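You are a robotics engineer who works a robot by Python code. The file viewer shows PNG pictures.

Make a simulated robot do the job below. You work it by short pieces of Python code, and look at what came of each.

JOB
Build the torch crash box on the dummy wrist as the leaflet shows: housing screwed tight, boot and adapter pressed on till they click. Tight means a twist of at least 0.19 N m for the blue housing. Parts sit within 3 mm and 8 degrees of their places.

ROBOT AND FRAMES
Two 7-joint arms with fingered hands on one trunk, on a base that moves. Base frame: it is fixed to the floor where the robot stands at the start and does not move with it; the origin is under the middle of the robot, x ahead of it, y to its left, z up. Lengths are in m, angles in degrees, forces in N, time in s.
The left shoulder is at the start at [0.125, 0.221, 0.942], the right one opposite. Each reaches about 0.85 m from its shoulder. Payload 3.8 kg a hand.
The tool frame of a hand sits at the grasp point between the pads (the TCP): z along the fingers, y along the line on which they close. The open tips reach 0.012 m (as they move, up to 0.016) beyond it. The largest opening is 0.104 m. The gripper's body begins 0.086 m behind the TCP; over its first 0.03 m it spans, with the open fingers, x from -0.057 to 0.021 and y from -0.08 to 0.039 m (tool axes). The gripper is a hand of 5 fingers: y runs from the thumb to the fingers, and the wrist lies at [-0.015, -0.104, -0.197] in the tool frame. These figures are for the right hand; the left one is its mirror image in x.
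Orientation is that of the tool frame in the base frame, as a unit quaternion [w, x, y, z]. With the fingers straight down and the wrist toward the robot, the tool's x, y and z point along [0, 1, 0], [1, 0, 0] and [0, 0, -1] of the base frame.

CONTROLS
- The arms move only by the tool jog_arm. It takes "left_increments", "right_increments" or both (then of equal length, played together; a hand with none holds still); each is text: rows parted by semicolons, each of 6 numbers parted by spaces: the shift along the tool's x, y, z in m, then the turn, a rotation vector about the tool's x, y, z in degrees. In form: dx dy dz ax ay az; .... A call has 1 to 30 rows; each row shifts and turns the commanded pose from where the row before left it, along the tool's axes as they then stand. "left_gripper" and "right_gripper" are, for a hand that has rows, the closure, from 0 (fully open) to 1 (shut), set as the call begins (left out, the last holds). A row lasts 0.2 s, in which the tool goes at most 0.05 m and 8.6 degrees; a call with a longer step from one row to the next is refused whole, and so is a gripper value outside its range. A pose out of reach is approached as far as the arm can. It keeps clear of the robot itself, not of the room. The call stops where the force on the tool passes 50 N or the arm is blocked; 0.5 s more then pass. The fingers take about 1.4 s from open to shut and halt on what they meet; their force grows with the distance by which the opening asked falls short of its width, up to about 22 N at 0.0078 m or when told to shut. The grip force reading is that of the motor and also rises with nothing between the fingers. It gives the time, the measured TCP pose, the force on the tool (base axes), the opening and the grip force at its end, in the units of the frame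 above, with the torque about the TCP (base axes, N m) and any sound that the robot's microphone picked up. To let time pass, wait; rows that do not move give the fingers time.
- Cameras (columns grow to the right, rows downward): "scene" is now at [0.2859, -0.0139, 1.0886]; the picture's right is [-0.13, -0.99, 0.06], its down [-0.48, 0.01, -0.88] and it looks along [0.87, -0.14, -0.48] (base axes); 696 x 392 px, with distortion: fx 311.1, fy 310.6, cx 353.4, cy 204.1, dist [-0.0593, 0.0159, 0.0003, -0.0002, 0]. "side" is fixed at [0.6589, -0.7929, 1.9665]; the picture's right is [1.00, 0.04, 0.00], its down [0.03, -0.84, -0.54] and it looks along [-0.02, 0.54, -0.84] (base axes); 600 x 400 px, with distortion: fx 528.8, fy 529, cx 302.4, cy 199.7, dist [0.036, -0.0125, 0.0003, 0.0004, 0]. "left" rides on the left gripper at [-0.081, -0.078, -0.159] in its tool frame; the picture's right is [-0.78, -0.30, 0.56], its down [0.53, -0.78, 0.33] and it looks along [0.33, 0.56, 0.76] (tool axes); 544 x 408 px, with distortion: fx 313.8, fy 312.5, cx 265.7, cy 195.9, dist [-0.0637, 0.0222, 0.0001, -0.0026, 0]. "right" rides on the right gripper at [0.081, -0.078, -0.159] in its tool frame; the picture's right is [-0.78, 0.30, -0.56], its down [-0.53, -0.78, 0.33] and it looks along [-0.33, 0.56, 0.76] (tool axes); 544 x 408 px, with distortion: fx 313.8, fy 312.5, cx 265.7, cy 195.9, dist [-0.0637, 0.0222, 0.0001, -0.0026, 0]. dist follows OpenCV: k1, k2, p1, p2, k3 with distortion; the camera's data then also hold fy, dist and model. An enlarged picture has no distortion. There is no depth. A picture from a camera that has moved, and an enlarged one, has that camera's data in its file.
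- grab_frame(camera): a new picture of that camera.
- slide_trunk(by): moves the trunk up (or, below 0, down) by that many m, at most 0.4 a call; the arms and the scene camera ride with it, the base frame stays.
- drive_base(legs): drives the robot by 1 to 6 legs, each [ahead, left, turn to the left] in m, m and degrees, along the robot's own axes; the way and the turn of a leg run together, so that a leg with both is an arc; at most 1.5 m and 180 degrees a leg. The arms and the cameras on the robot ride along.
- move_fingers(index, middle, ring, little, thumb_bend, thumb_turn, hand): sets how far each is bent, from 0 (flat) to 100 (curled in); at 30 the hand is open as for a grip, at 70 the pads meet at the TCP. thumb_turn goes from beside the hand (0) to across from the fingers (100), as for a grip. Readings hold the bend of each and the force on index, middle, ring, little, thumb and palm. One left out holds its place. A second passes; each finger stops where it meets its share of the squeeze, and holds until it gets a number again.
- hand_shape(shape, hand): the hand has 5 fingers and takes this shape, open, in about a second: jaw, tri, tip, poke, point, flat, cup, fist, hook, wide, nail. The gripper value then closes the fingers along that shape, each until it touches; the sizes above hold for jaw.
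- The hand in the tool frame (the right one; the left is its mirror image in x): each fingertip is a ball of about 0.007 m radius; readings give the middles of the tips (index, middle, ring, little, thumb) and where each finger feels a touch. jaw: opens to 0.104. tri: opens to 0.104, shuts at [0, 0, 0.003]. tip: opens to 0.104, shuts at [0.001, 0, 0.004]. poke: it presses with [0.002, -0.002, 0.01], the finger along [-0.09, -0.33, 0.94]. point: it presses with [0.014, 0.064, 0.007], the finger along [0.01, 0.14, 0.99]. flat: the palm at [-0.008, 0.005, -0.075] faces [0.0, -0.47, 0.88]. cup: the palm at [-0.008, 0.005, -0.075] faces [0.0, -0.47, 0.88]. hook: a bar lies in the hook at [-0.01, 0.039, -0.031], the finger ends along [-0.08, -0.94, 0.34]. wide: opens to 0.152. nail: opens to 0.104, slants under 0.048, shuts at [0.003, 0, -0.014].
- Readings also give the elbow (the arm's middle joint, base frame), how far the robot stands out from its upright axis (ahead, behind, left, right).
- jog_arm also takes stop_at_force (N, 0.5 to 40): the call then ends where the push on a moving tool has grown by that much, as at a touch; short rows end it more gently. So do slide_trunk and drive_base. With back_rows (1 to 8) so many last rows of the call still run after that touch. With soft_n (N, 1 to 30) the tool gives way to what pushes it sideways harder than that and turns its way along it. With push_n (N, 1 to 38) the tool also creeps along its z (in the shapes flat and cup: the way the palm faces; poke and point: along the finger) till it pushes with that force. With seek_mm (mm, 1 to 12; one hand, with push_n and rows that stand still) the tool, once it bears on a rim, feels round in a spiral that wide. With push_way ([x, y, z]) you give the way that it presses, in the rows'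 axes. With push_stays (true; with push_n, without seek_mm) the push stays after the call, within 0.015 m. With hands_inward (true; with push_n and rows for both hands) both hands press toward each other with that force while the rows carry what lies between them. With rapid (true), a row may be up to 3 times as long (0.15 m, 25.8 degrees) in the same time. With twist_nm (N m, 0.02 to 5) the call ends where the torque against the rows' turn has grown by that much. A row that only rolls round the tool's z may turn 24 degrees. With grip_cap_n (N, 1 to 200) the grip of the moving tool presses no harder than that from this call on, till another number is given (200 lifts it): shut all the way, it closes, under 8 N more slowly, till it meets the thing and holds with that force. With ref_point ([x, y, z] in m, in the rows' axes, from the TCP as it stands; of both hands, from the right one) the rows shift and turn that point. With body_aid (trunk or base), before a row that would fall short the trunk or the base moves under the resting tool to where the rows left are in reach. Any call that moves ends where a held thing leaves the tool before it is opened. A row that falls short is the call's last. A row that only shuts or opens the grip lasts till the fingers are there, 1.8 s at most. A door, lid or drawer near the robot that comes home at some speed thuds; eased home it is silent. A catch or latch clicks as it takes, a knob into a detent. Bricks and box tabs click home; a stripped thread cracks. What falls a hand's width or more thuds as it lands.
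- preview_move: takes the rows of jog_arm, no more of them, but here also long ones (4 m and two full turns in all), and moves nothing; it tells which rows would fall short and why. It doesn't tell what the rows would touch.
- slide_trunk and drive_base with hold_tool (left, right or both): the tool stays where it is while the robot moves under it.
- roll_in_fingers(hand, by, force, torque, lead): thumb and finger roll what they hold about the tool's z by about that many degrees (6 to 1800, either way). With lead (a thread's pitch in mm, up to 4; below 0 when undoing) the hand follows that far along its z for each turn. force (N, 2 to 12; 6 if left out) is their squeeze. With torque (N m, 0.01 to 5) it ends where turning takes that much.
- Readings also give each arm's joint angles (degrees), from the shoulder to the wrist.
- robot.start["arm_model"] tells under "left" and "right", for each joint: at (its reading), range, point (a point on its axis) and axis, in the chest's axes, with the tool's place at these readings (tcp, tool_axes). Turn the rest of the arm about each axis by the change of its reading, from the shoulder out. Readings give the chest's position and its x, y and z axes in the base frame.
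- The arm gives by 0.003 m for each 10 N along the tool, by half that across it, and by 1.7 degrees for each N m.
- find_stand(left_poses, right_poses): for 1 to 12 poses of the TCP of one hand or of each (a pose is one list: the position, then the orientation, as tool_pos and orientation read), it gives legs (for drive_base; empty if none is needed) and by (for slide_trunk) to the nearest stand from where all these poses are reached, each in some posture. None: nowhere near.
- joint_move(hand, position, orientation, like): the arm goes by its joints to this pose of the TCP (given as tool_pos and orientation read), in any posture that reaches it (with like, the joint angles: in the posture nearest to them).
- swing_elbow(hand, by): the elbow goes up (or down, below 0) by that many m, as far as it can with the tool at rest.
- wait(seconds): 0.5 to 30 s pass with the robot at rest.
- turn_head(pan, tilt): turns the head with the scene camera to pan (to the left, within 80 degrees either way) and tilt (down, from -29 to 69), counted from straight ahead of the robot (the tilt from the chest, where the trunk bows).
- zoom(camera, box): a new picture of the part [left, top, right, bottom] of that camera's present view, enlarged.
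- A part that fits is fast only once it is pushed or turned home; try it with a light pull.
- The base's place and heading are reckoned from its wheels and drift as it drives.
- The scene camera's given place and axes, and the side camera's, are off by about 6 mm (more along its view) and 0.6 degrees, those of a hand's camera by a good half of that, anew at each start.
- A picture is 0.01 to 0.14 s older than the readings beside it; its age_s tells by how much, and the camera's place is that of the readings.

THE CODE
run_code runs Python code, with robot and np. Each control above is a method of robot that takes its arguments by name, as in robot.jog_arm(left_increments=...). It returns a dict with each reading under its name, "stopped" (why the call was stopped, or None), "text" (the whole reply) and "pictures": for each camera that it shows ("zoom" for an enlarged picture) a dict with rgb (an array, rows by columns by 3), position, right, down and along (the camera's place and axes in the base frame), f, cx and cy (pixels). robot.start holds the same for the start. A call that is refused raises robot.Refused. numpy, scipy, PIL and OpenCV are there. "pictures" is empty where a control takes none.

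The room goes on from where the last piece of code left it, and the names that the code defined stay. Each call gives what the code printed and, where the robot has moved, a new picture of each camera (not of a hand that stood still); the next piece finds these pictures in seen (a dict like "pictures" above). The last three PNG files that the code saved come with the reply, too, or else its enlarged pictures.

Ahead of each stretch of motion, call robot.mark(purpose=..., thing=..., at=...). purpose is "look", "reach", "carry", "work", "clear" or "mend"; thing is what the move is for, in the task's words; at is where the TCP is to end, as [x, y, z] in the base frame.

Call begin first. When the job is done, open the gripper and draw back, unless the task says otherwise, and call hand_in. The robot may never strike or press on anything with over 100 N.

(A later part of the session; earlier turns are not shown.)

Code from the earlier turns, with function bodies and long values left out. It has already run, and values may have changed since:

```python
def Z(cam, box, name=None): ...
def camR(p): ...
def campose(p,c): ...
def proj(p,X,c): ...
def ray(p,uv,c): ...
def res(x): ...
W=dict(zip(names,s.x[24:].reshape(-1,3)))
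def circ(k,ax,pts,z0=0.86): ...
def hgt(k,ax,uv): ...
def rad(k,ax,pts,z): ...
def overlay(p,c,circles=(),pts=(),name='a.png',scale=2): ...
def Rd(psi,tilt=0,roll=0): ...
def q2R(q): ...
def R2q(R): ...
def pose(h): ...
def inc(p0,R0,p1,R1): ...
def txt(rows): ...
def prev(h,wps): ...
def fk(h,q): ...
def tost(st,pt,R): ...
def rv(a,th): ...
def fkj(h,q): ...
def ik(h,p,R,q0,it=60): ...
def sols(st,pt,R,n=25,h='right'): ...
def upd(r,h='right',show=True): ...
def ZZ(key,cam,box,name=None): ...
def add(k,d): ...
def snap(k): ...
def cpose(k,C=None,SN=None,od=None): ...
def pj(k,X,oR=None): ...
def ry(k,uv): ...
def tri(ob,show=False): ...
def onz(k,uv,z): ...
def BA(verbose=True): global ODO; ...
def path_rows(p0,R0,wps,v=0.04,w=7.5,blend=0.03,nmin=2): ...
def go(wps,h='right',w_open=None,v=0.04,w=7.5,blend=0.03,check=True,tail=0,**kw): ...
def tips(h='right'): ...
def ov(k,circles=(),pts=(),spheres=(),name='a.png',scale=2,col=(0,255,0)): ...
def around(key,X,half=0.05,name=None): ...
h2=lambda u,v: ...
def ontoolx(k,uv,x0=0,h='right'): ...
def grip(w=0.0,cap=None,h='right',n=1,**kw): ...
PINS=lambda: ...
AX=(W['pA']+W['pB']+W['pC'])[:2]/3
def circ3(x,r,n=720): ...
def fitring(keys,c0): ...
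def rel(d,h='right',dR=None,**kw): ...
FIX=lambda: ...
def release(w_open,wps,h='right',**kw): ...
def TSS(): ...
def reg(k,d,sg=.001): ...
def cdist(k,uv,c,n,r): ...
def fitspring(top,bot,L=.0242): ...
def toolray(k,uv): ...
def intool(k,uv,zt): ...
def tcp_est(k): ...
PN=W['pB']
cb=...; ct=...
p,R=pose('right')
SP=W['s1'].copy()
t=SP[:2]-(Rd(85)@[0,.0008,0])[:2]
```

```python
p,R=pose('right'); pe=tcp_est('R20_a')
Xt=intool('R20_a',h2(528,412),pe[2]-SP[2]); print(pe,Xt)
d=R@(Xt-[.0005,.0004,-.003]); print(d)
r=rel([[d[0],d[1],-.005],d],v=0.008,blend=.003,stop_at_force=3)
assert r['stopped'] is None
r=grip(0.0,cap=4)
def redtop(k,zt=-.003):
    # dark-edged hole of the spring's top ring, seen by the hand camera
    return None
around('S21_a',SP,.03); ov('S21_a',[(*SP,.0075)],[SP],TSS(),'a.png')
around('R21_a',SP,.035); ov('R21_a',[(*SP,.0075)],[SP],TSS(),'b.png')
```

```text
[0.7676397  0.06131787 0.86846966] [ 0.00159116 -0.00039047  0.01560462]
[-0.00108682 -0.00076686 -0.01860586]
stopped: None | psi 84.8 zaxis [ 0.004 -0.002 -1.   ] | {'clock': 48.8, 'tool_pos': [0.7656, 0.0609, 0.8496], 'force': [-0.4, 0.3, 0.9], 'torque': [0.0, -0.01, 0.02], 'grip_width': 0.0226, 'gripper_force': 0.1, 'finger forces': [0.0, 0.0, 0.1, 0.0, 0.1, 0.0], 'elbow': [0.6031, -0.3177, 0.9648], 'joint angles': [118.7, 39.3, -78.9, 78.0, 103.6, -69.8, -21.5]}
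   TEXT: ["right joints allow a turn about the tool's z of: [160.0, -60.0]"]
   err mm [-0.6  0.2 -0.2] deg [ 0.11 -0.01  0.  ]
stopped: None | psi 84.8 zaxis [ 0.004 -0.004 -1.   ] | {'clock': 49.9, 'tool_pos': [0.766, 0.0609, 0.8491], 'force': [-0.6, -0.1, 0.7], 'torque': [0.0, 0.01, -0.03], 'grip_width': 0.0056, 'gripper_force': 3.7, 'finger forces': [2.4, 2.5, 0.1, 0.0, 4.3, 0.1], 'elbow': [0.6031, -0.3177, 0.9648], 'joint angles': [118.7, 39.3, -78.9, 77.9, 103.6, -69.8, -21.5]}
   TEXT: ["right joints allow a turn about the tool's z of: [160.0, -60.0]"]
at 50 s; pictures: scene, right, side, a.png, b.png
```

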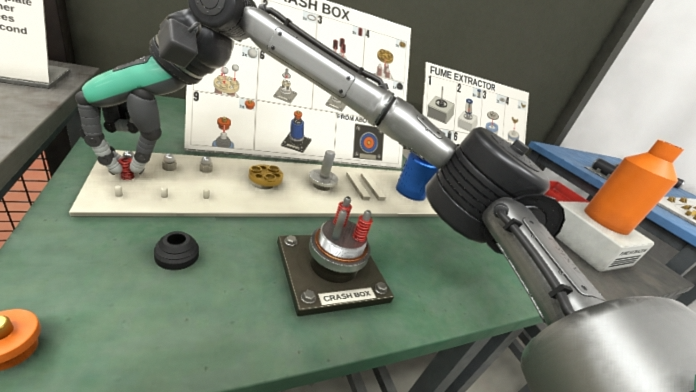

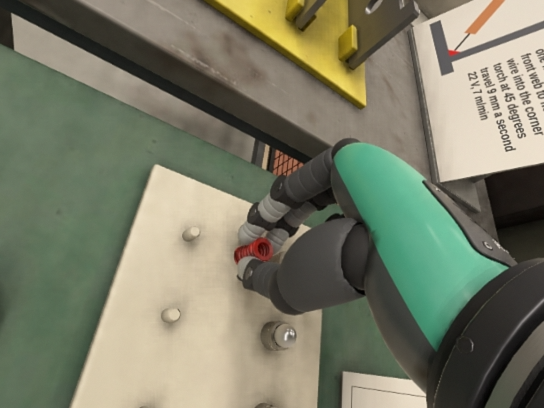

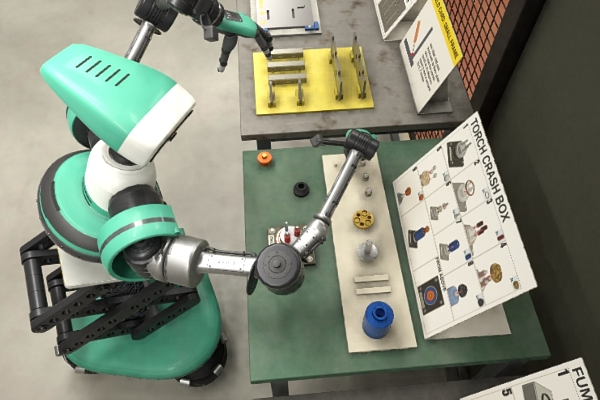

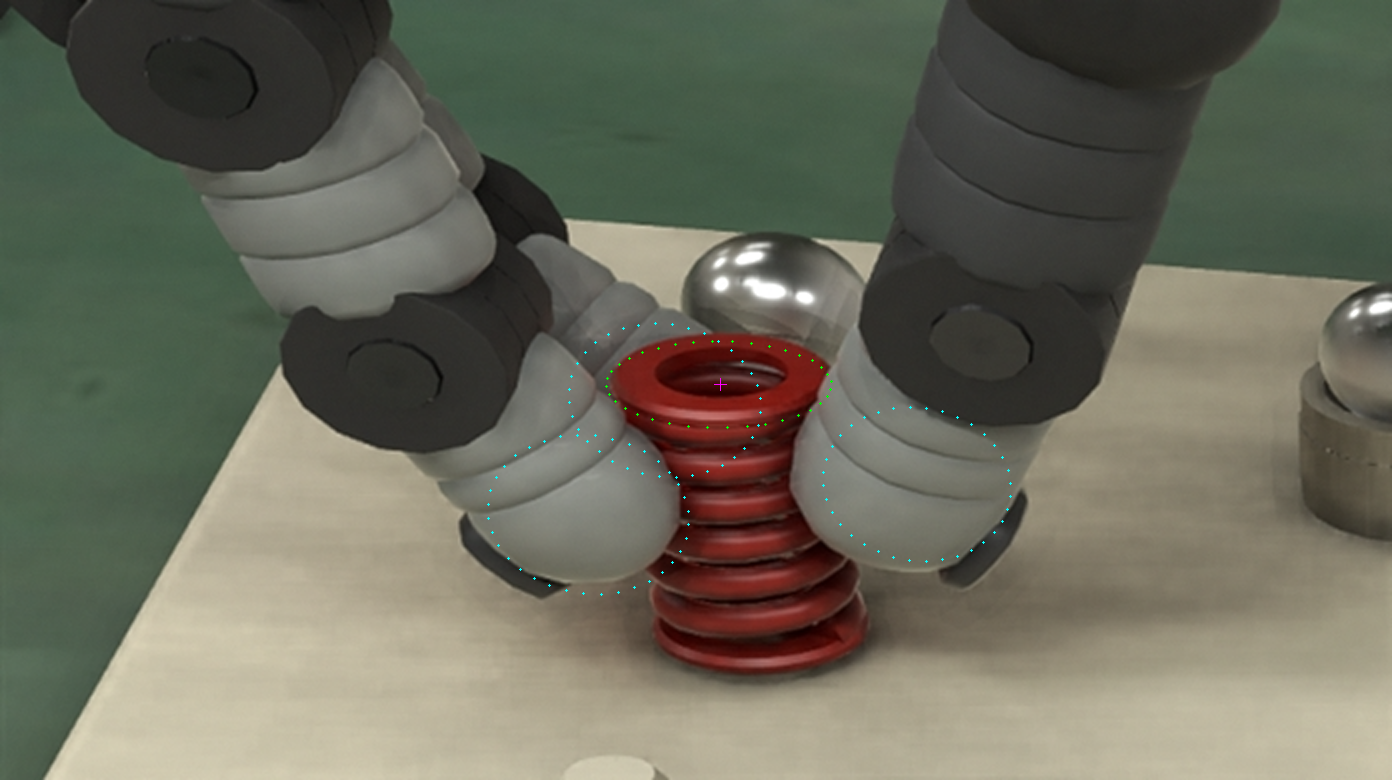

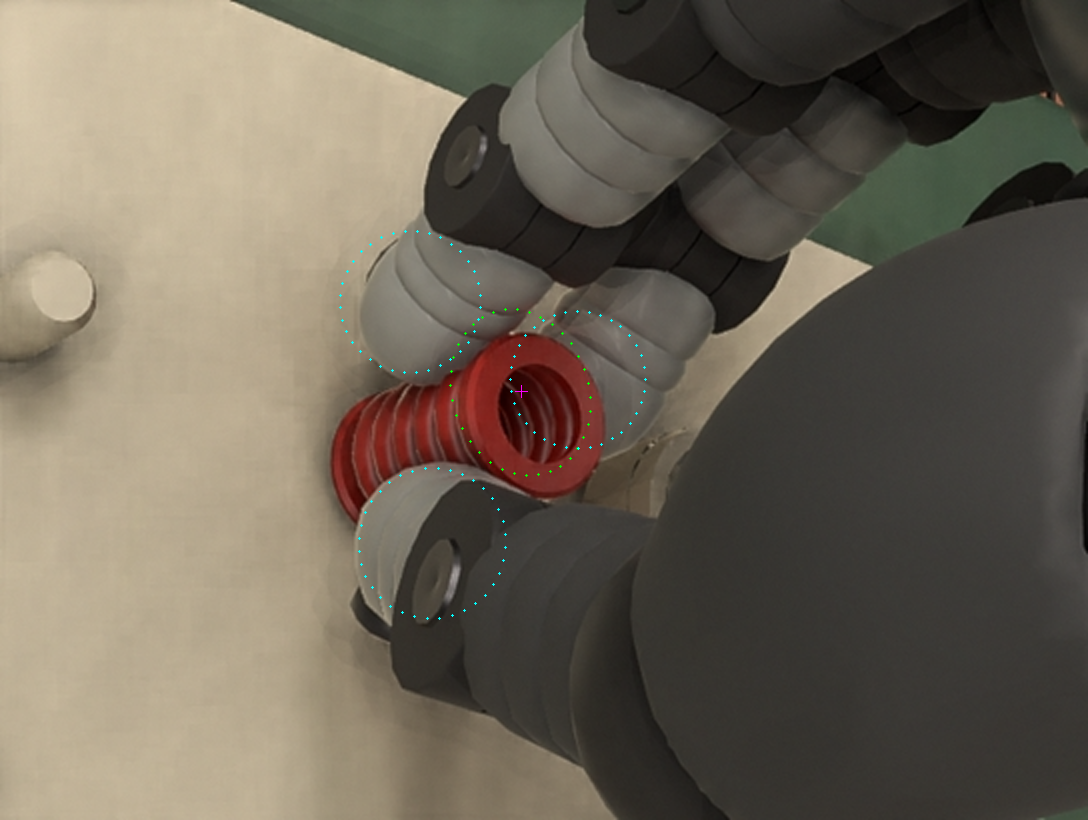

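```python
p,R=pose('right'); PN=W['pA']
SPT=intool('R21_a',h2(539,414),-.0035); print(SPT)
robot.mark(purpose='carry',thing='third red spring onto its pin',at=[PN[0],PN[1],0.92])
t=PN[:2]-(Rd(58)@SPT)[:2]
r=go([(p+[0,0,0.06],R),(np.array([.68,-.07,.962]),Rd(70)),(np.r_[t,0.965],Rd(58)),(np.r_[t,0.9425],Rd(58))],v=0.033,blend=.025)
p,R=pose('right'); cs=p+R@SPT; cb=p+R@(SPT+[0,0,.0245])
around('S22_a',PN+[0,0,.008],.035); ov('S22_a',[(*cs,.0075),(*cb,.0075)],PINS(),[],'a.png')
around('R22_a',PN+[0,-0.005,.0],.05); ov('R22_a',[(*cs,.0075),(*cb,.0075)],PINS()+[W['NL'],W['FL'],W['NR'],W['FR']],[],'b.png')
```

```text
[-9.16991515e-04  5.25302011e-05 -3.50000000e-03]
stopped: None | psi 58.0 zaxis [-0.003  0.005 -1.   ] | {'clock': 53.0, 'tool_pos': [0.6069, -0.1732, 0.9435], 'force': [-0.1, 0.3, 0.1], 'torque': [0.02, 0.02, 0.01], 'grip_width': 0.0034, 'gripper_force': 3.8, 'finger forces': [2.7, 3.1, 0.1, 0.1, 4.9, 0.1], 'elbow': [0.4604, -0.5263, 0.9611], 'joint angles': [130.6, 89.8, -65.6, 129.9, 110.3, -84.0, 13.4]}
   TEXT: ["right joints allow a turn about the tool's z of: [80.0, -120.0]"]
   err mm [ 0.1 -0.   1. ] deg [ 0.28  0.16 -0.05]
at 53 s; pictures: scene, right, side, a.png, b.png
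```

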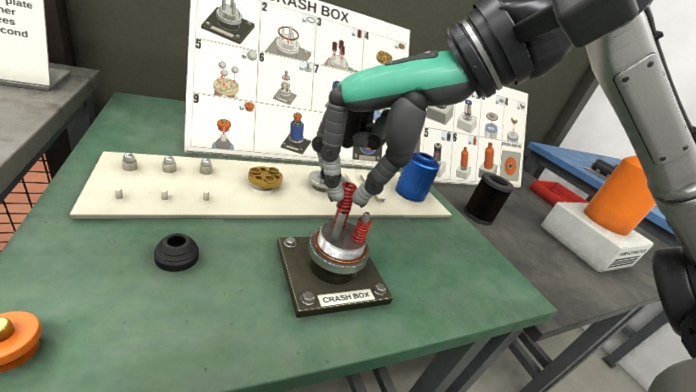

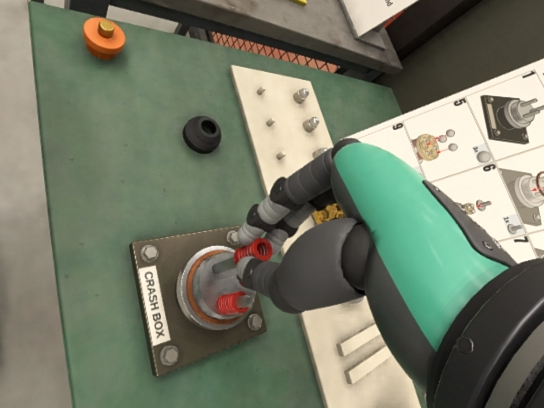

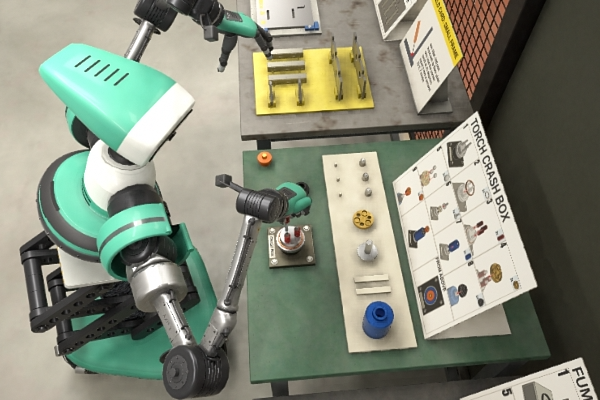

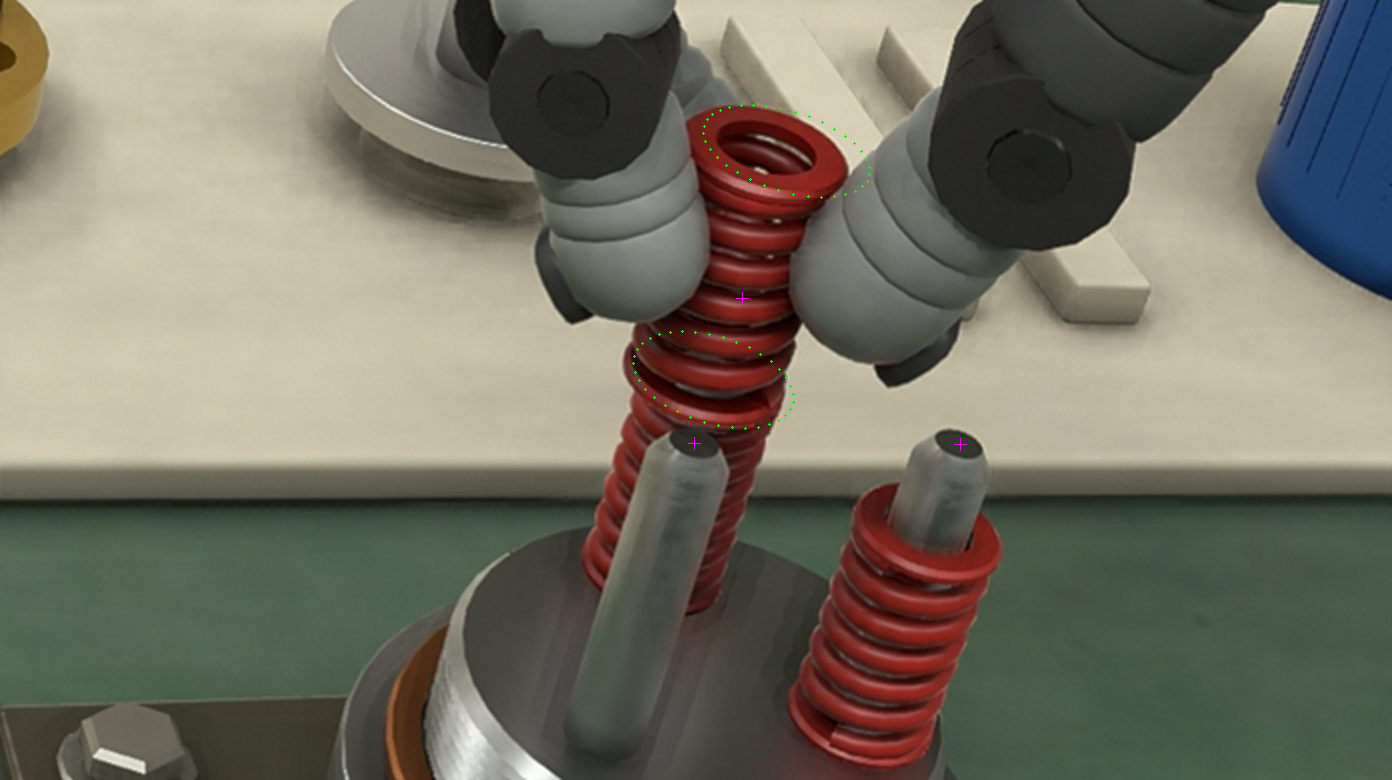

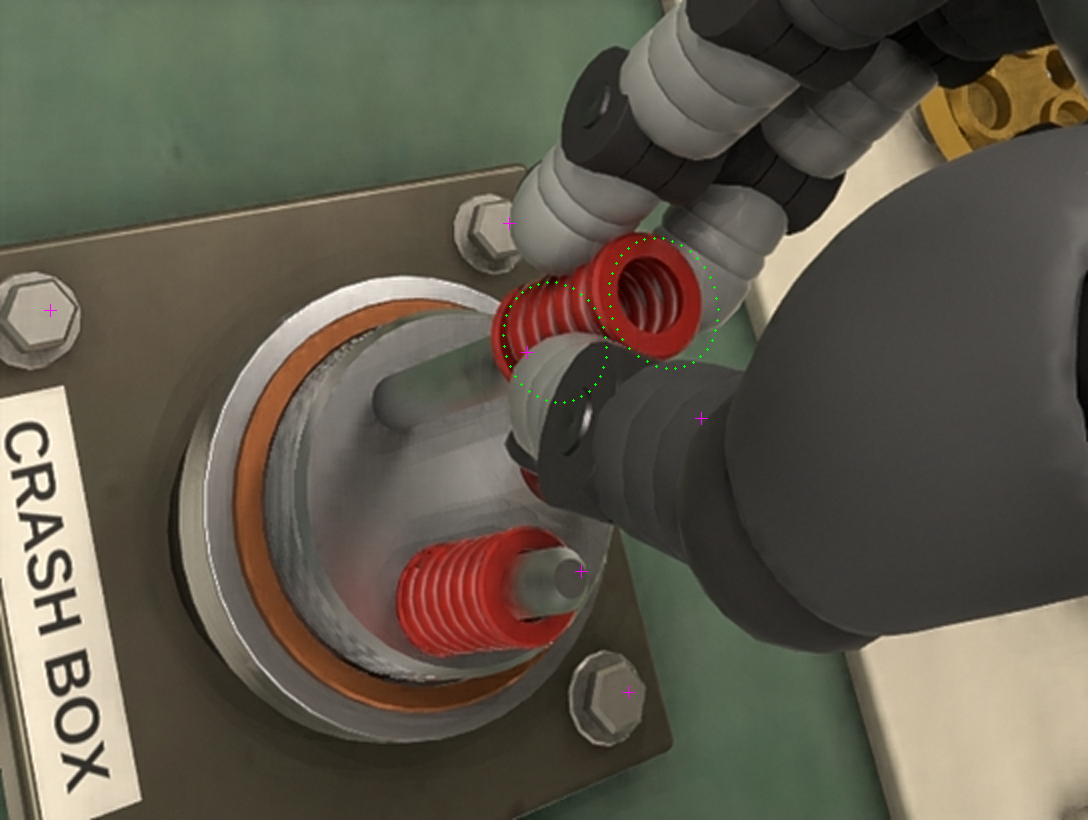

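```python
reg('S22_a',{'pA':h2(694,443),'pB':h2(959,444)},.0004)
reg('R22_a',{'pB':h2(571,578),'NL':h2(39,315),'FR':h2(618,698)})
ct,cb,n=fitspring({'S22_a':h2(767,147),'R22_a':h2(648,294)},{'S22_a':[h2(624,362),h2(660,411),h2(730,428),h2(783,400)],'R22_a':[h2(492,336),h2(502,300),h2(508,378)]})
db=PN-cb; dt=PN-ct; print('to pin mm',np.round(db*1000,1),np.round(dt*1000,1))
assert np.abs(db[:2]).max()<.004
d1=.85*db[:2]+.15*dt[:2]; d2=.5*db[:2]+.5*dt[:2]
r=rel([[*d1,-.003],[*d1,db[2]-.004],[*d2,db[2]-.017]],v=0.005,blend=.002,stop_at_force=2.5)
around('S23_a',PN+[0,0,.0],.035); ov('S23_a',[],PINS(),[],'a.png')
around('R23_a',PN+[0,-0.005,.0],.04); ov('R23_a',[],PINS(),[],'b.png')
```

```text
reg S22_a [ 0.  0. -0.] [-0.1 -0.1  0.2  0.1]
reg R22_a [ 1.4 -0.7  0.6] [-0.6  0.3  0.2 -0.2  0.8 -0.3]
[ 0.6075 -0.1719  0.9471] {'S22_a': [0.4, 0.5], 'R22_a': [0.3, -0.4]}
top [ 0.6075 -0.1719  0.9471] bottom [ 0.6076 -0.1725  0.9221] lean deg [-0.1  1.6] [-0.2   0.67  0.54 -0.06 -0.27 -0.26 -0.24]
to pin mm [ 0.  -1.1 -6.8] [  0.   -1.7 -31.8]
stopped: None | psi 58.0 zaxis [-0.003  0.005 -1.   ] | {'clock': 54.9, 'tool_pos': [0.6069, -0.1726, 0.9173], 'force': [-0.9, -0.3, 0.3], 'torque': [0.0, -0.02, 0.02], 'grip_width': 0.0034, 'gripper_force': 4.0, 'finger forces': [2.7, 3.2, 0.1, 0.1, 5.0, 0.0], 'elbow': [0.4449, -0.533, 0.9563], 'joint angles': [128.0, 93.1, -67.2, 133.0, 108.8, -80.2, 12.1]}
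   TEXT: ["right joints allow a turn about the tool's z of: [90.0, -140.0]"]
   err mm [-0.   2.  -2.4] deg [0. 0. 0.]
at 55 s; pictures: scene, right, side, a.png, b.png
```

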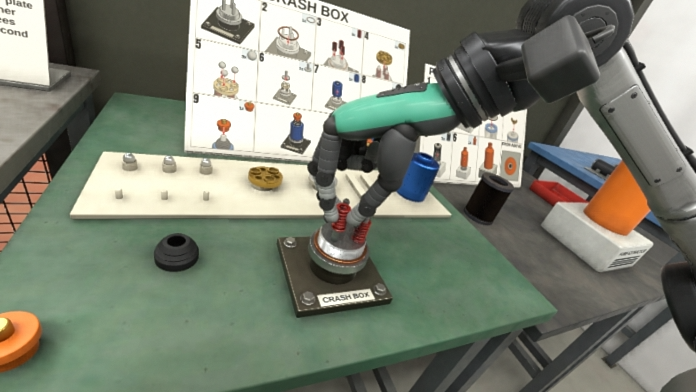

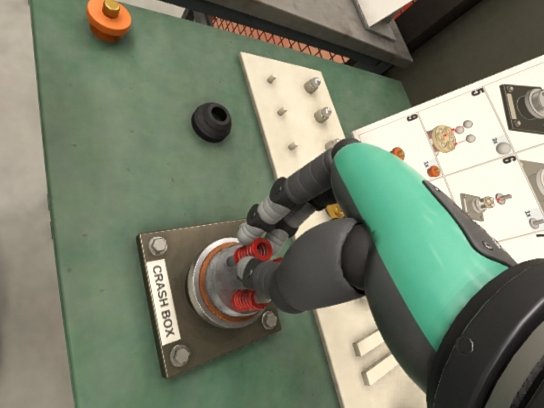

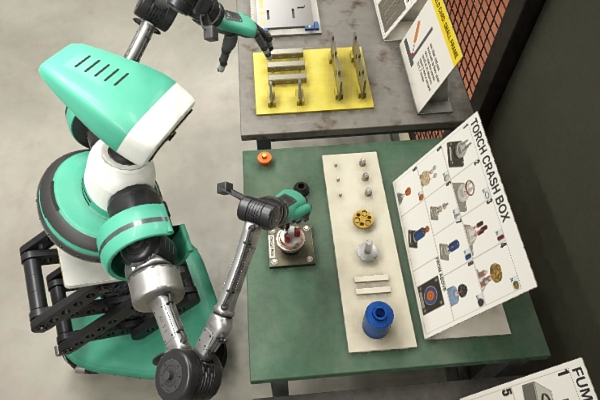

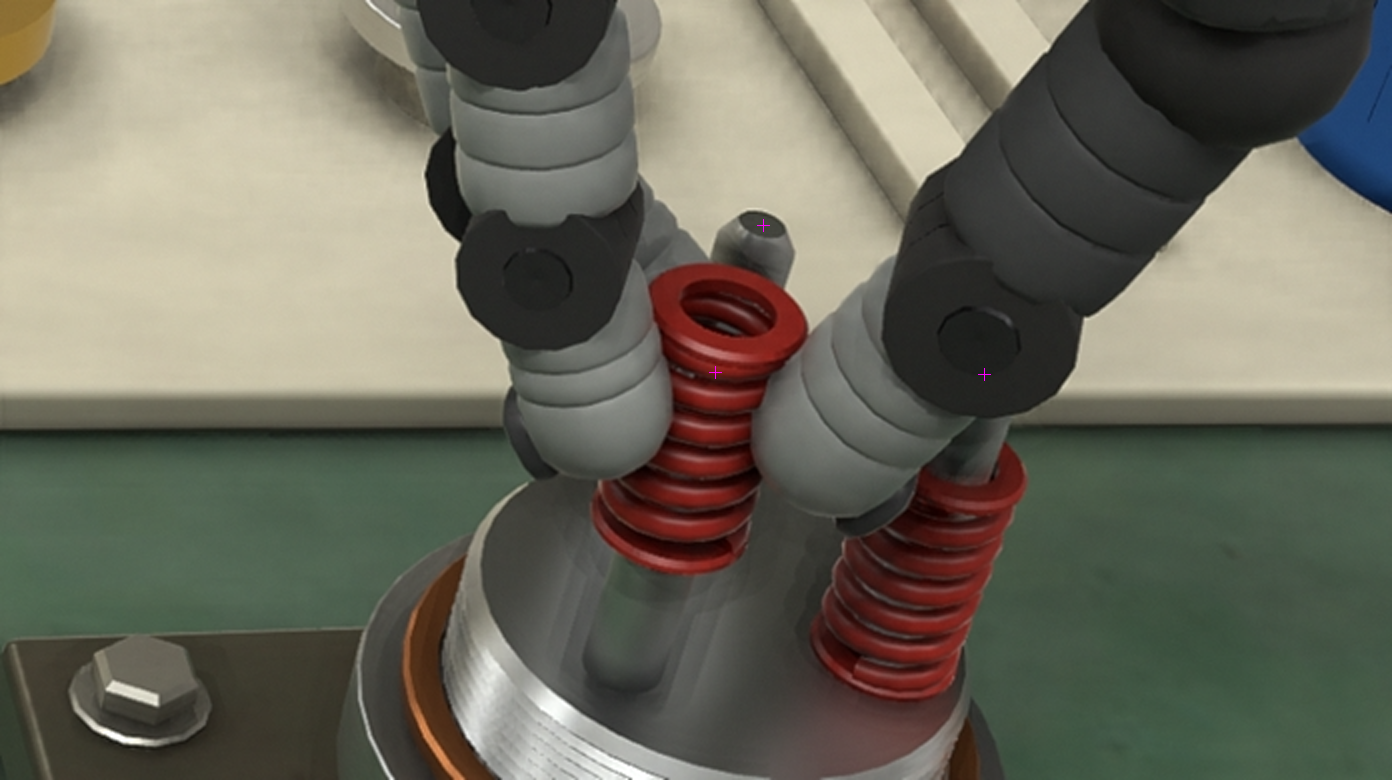

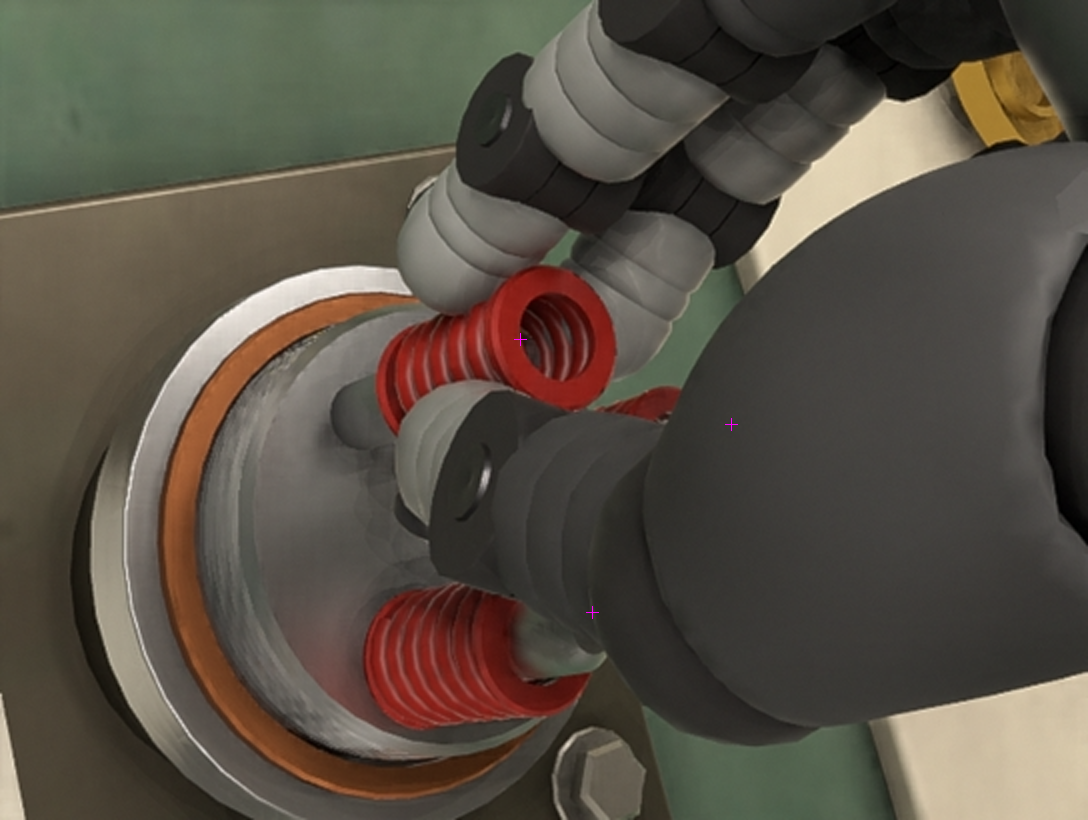

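```python
p,R=pose('right')
robot.mark(purpose='clear',thing='third red spring',at=[p[0],p[1],0.945])
r=release(0.017,[(np.r_[p[:2],0.943],R)],v=0.03)
around('S24_a',[*AX,.895],.04); ov('S24_a',[(*PN[:2],.905,.0075)],PINS(),[],'c.png')
PC=(W['cup1']+W['cup2']+W['cup3'])/3
robot.mark(purpose='reach',thing='brass plate',at=[PC[0],PC[1],0.8435])
r=go([(np.r_[PC[:2]-[.02,.008],0.935],Rd(78)),(np.r_[PC[:2],0.90],Rd(80)),(np.r_[PC[:2],0.866],Rd(80))],v=0.035,blend=.025,w_open=0.064)
CUPS=lambda:[W['cup1'],W['cup2'],W['cup3']]
around('S25_a',PC,.04); ov('S25_a',[(*PC[:2],.844,.025)],CUPS(),TSS(),'a.png')
around('R25_a',PC,.045); ov('R25_a',[(*PC[:2],.844,.025)],CUPS(),TSS(),'b.png')
```

```text
stopped: None | psi 58.0 zaxis [-0.003  0.005 -1.   ] | {'clock': 56.9, 'tool_pos': [0.6069, -0.1738, 0.9452], 'force': [0.6, -0.4, -0.2], 'torque': [-0.01, -0.01, -0.01], 'grip_width': 0.0185, 'gripper_force': 0.0, 'finger forces': [0.1, 0.0, 0.0, 0.0, 0.1, 0.0], 'elbow': [0.4584, -0.527, 0.964], 'joint angles': [129.6, 89.8, -64.3, 129.5, 110.6, -84.4, 13.1]}
   TEXT: ["right joints allow a turn about the tool's z of: [80.0, -100.0]"]
stopped: None | psi 79.7 zaxis [ 0.004 -0.004 -1.   ] | {'clock': 59.0, 'tool_pos': [0.7917, -0.115, 0.8661], 'force': [0.3, -0.3, -0.3], 'torque': [0.0, 0.01, 0.01], 'grip_width': 0.0627, 'gripper_force': 0.1, 'finger forces': [0.0, 0.1, 0.0, 0.1, 0.1, 0.0], 'elbow': [0.5581, -0.4352, 0.9617], 'joint angles': [118.7, 64.1, -76.1, 87.5, 109.7, -76.0, -30.4]}
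   TEXT: ["right joints allow a turn about the tool's z of: [190.0, -70.0]"]
   err mm [-1.7 -2.5  0.1] deg [-0.25 -0.21 -0.33]
at 59 s; pictures: scene, right, side, c.png, a.png, b.png
```

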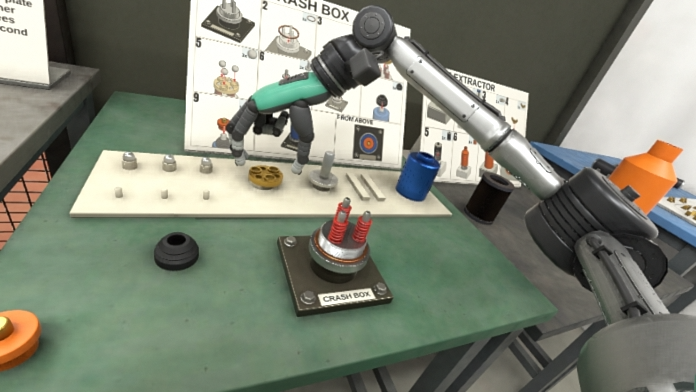

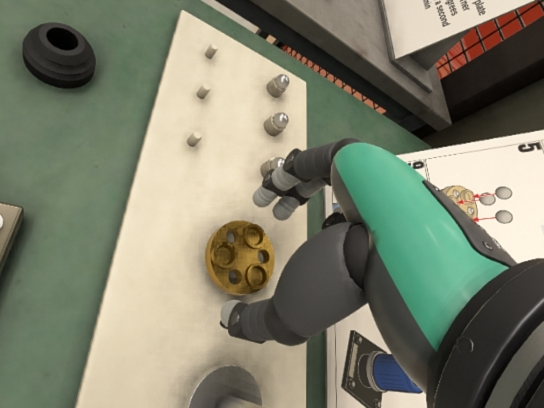

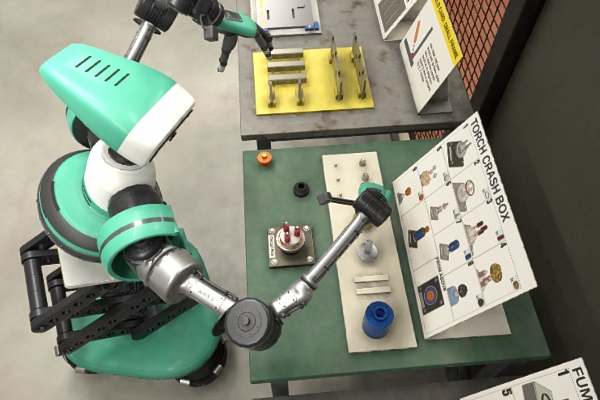

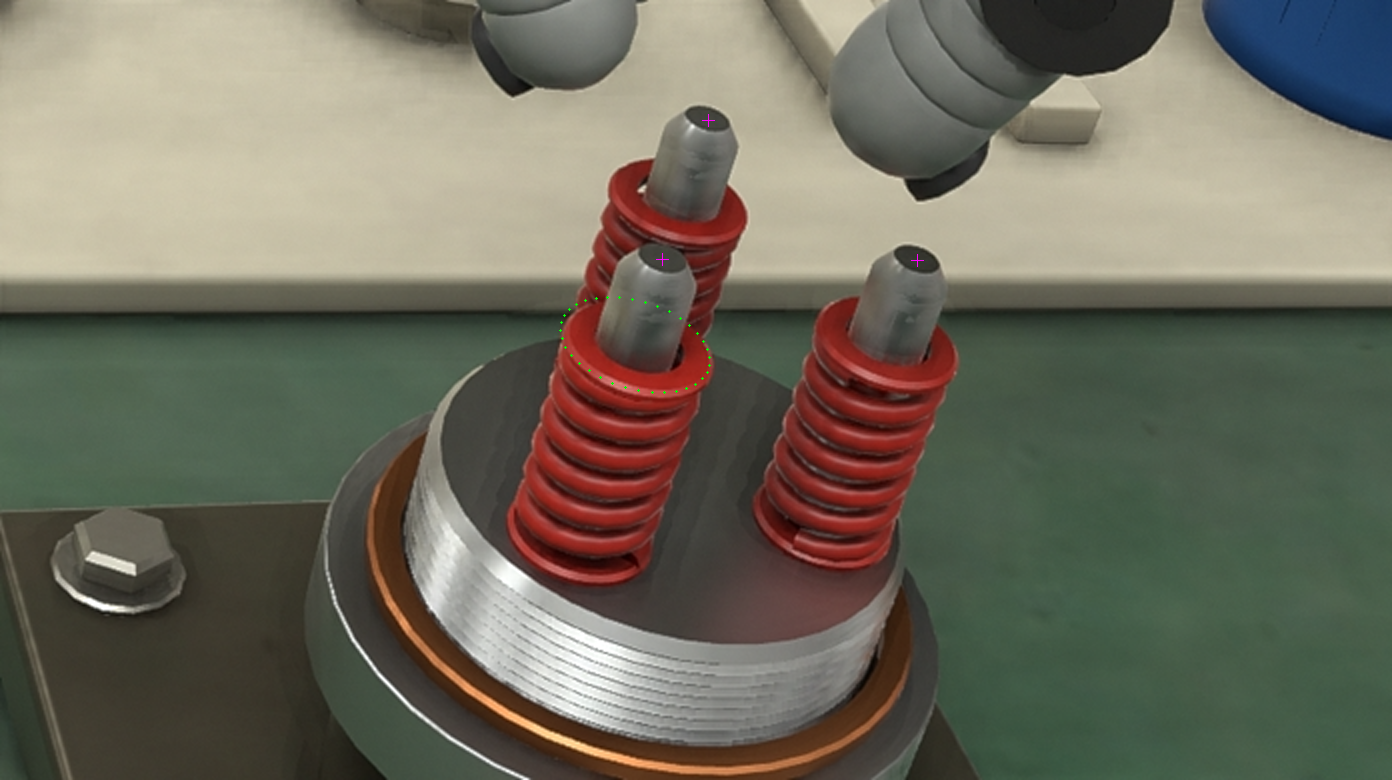

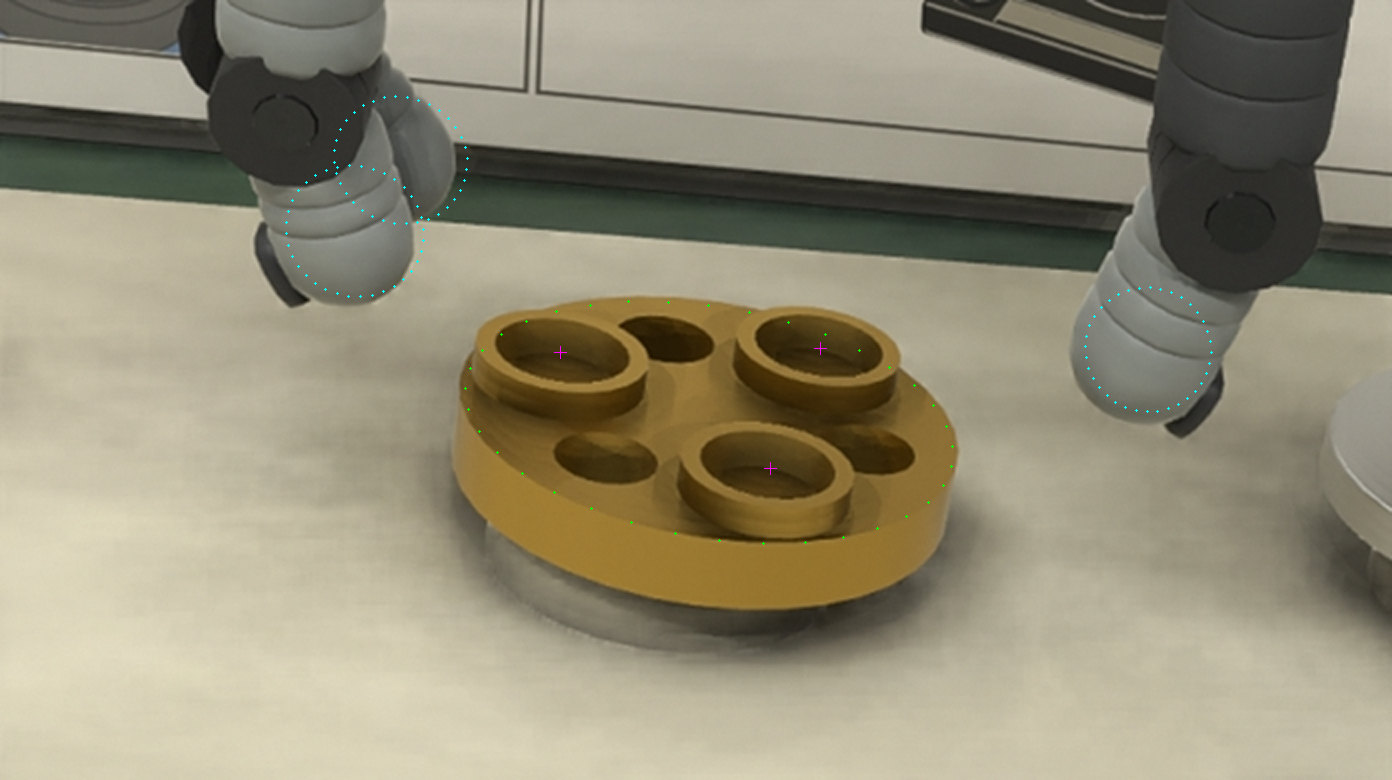

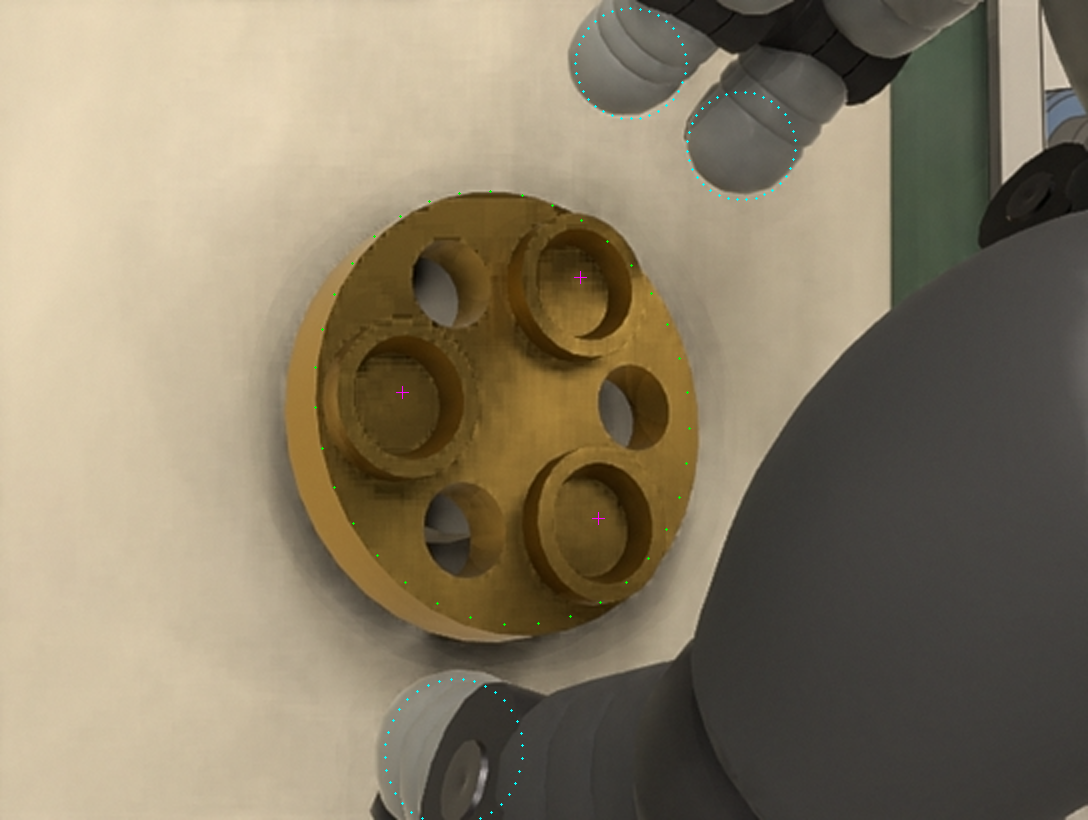

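```python
p,R=pose('right'); pe=tcp_est('R25_a')
Hs=np.array([intool('R25_a',h2(*uv),pe[2]-.8442) for uv in ((451,282),(633,407),(464,529))]); c=Hs.mean(0); print(c,[np.linalg.norm(x-c) for x in Hs])
print('hole dirs',[np.degrees(np.arctan2(*(R@(x-c))[1::-1])) for x in Hs])
print('pin dirs',[np.degrees(np.arctan2(*(W[k][:2]-AX)[::-1])) for k in('pA','pC','pB')])
d=R@(c-[.0003,.0003,-.0007]); print(d)
r=rel([[d[0],d[1],-.006],d],v=0.009,blend=.003,stop_at_force=3)
assert r['stopped'] is None
r=grip(0.030,cap=7)
around('S26_a',PC,.035); ov('S26_a',[(*PC[:2],.844,.025)],CUPS(),TSS(),'a.png')
around('R26_a',PC,.045); ov('R26_a',[(*PC[:2],.844,.025)],CUPS(),TSS(),'b.png')
```

```text
[-0.00175592  0.00124547  0.02223405] [np.float64(0.016103493416908678), np.float64(0.01602201163650001), np.float64(0.0160974953379459)]
hole dirs [np.float64(136.41812168585392), np.float64(16.56086425823748), np.float64(-103.26018255660283)]
pin dirs [np.float64(126.89446935260864), np.float64(6.964008456604572), np.float64(-113.1875912619261)]
[ 0.0022752   0.00046201 -0.02292818]
stopped: None | psi 79.7 zaxis [ 0.004 -0.002 -1.   ] | {'clock': 60.6, 'tool_pos': [0.7965, -0.1116, 0.8418], 'force': [-0.3, -0.4, -0.6], 'torque': [0.0, 0.03, 0.01], 'grip_width': 0.0627, 'gripper_force': 0.0, 'finger forces': [0.0, 0.0, 0.0, 0.0, 0.1, 0.0], 'elbow': [0.5592, -0.4365, 0.9576], 'joint angles': [119.7, 64.7, -80.5, 88.0, 110.6, -72.5, -31.7]}
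   TEXT: ["right joints allow a turn about the tool's z of: [200.0, -70.0]"]
   err mm [ 2.5  2.9 -1.4] deg [ 0.11 -0.01  0.  ]
stopped: None | psi 79.7 zaxis [ 0.004 -0.002 -1.   ] | {'clock': 61.9, 'tool_pos': [0.7954, -0.112, 0.8416], 'force': [0.1, -0.2, 0.1], 'torque': [-0.03, -0.01, -0.01], 'grip_width': 0.0453, 'gripper_force': 7.5, 'finger forces': [3.7, 3.1, 0.0, 0.0, 6.3, 0.0], 'elbow': [0.5594, -0.4352, 0.9576], 'joint angles': [119.5, 64.8, -80.4, 88.2, 110.6, -72.4, -31.6]}
   TEXT: ["right joints allow a turn about the tool's z of: [200.0, -70.0]"]
at 62 s; pictures: scene, right, side, a.png, b.png
```

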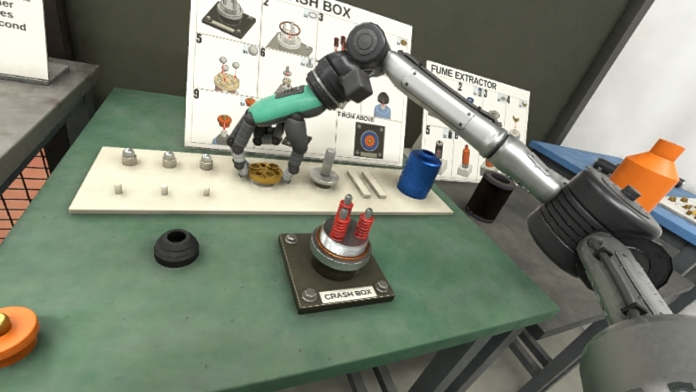

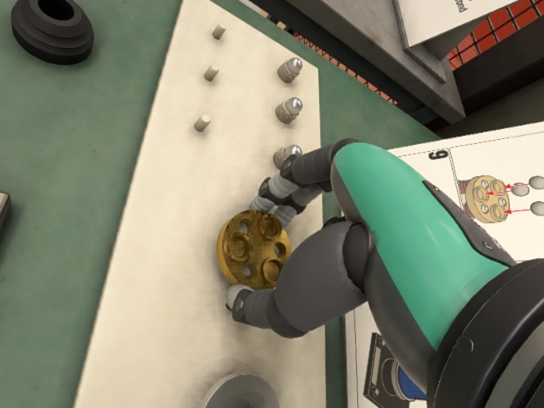

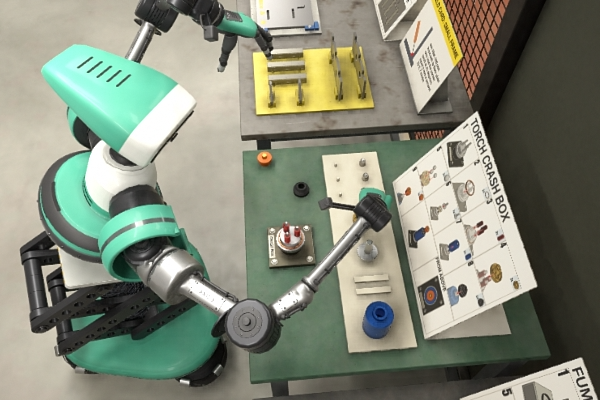

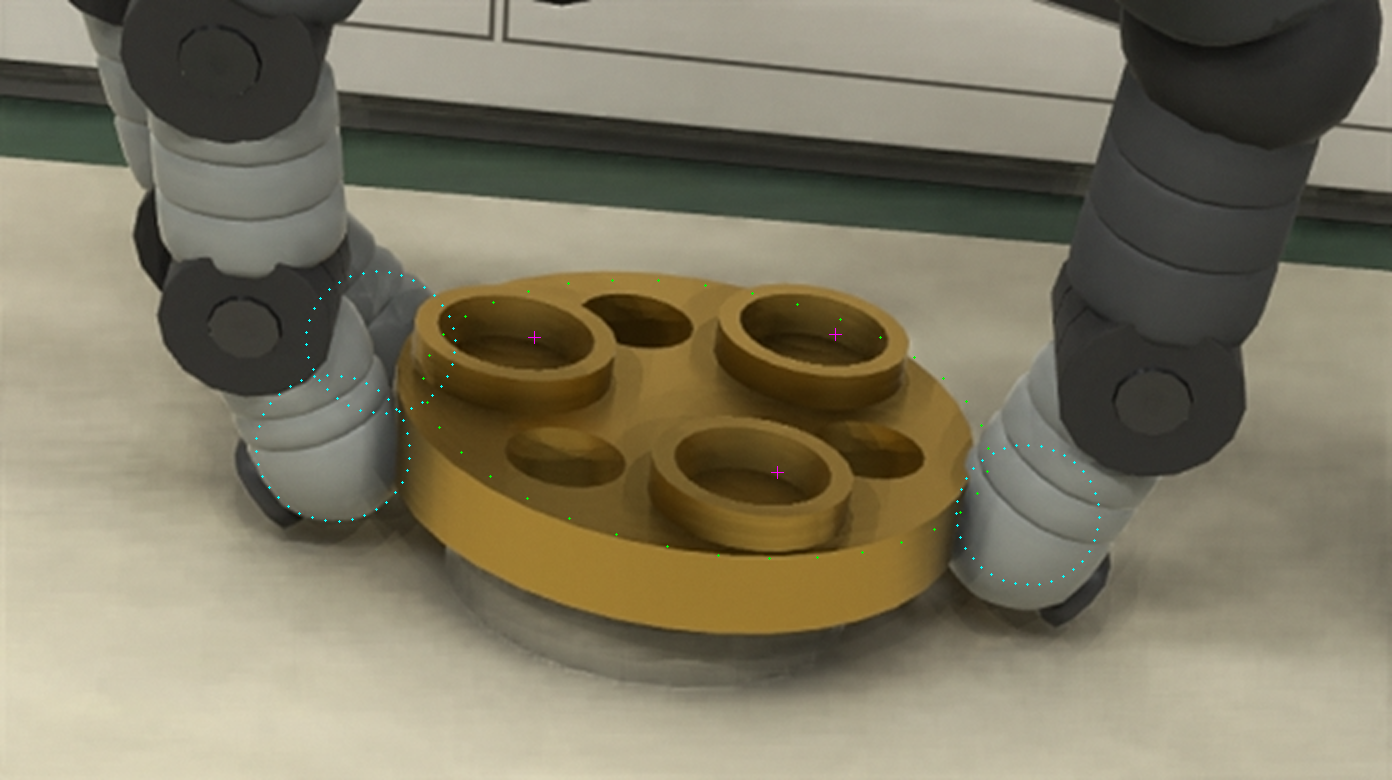

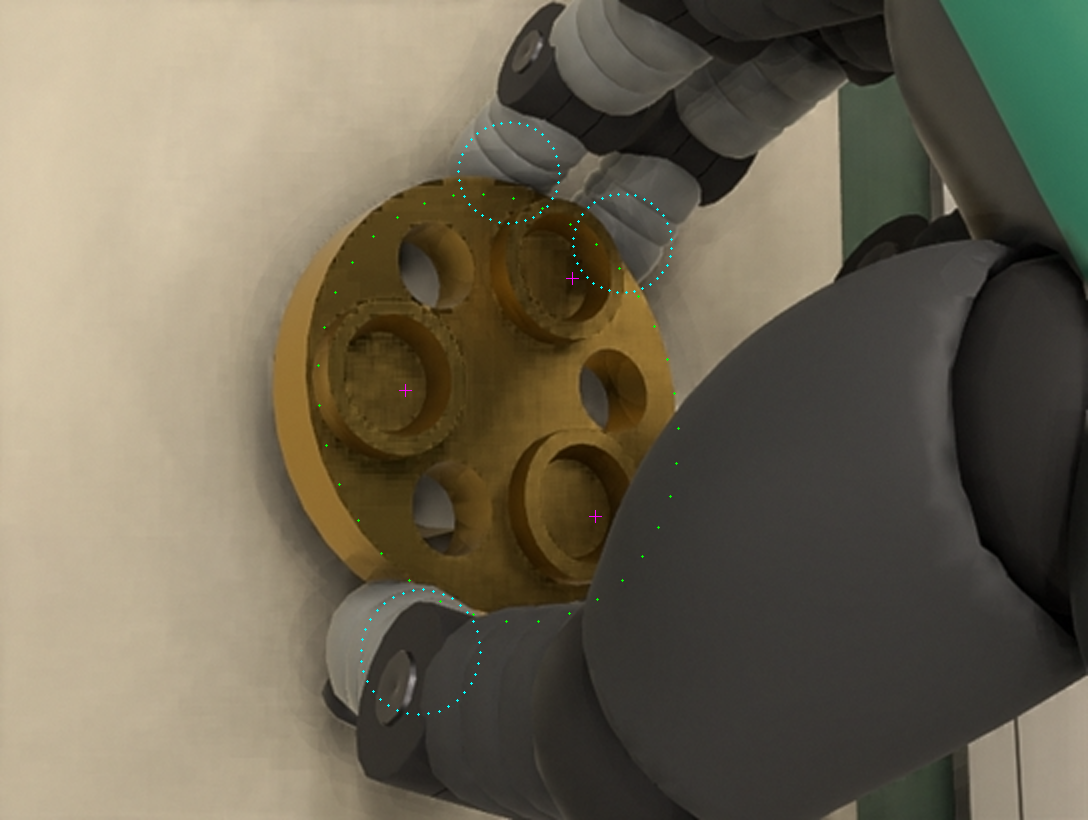

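```python
p,R=pose('right')
Hs=np.array([intool('R26_a',h2(*uv),-.0025) for uv in ((437,265),(613,390),(452,508))]); c=Hs.mean(0); print(c,[np.linalg.norm(x-c) for x in Hs])
hd=np.array([np.degrees(np.arctan2(*(R@(x-c))[1::-1])) for x in Hs]); pd=np.array([np.degrees(np.arctan2(*(W[k][:2]-AX)[::-1])) for k in('pA','pC','pB')])
psi=79.7+(pd-hd).mean(); print(hd,psi)
t=AX-(Rd(psi)@c)[:2]
robot.mark(purpose='carry',thing='brass plate onto the pins',at=[t[0],t[1],0.911])
r=go([(p+[0,0,0.065],R),(np.array([.71,-.145,.952]),Rd(75)),(np.r_[t,0.952],Rd(psi)),(np.r_[t,0.9265],Rd(psi))],v=0.03,blend=.025)
p,R=pose('right'); HW=[p+R@x for x in Hs]
around('S27_a',[*AX,.915],.04); ov('S27_a',[(*(p+R@c),.025)],PINS()+HW,[],'a.png')
around('R27_a',[*AX,.91],.055); ov('R27_a',[(*(p+R@c),.025)],PINS()+HW+[W['NL'],W['FL'],W['NR'],W['FR']],[],'b.png')
```

```text
[ 0.00153479 -0.00059936 -0.0025    ] [np.float64(0.015938421456097085), np.float64(0.01596439859226687), np.float64(0.01607158255959556)]
[ 136.14940827   16.64879727 -103.68114916] 70.21794338650233
stopped: None | psi 70.7 zaxis [-0.006  0.001 -1.   ] | {'clock': 64.8, 'tool_pos': [0.6198, -0.1876, 0.9277], 'force': [-1.2, 0.7, -1.6], 'torque': [0.0, 0.01, 0.02], 'grip_width': 0.0449, 'gripper_force': 6.9, 'finger forces': [3.8, 3.2, 0.0, 0.0, 6.8, 0.1], 'elbow': [0.4487, -0.5322, 0.9613], 'joint angles': [125.5, 92.4, -66.4, 125.5, 116.6, -81.7, -6.2]}
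   TEXT: ["right joints allow a turn about the tool's z of: [80.0, -90.0]"]
   err mm [ 0.9 -1.2  1.2] deg [0.06 0.34 0.44]
at 65 s; pictures: scene, right, side, a.png, b.png
```

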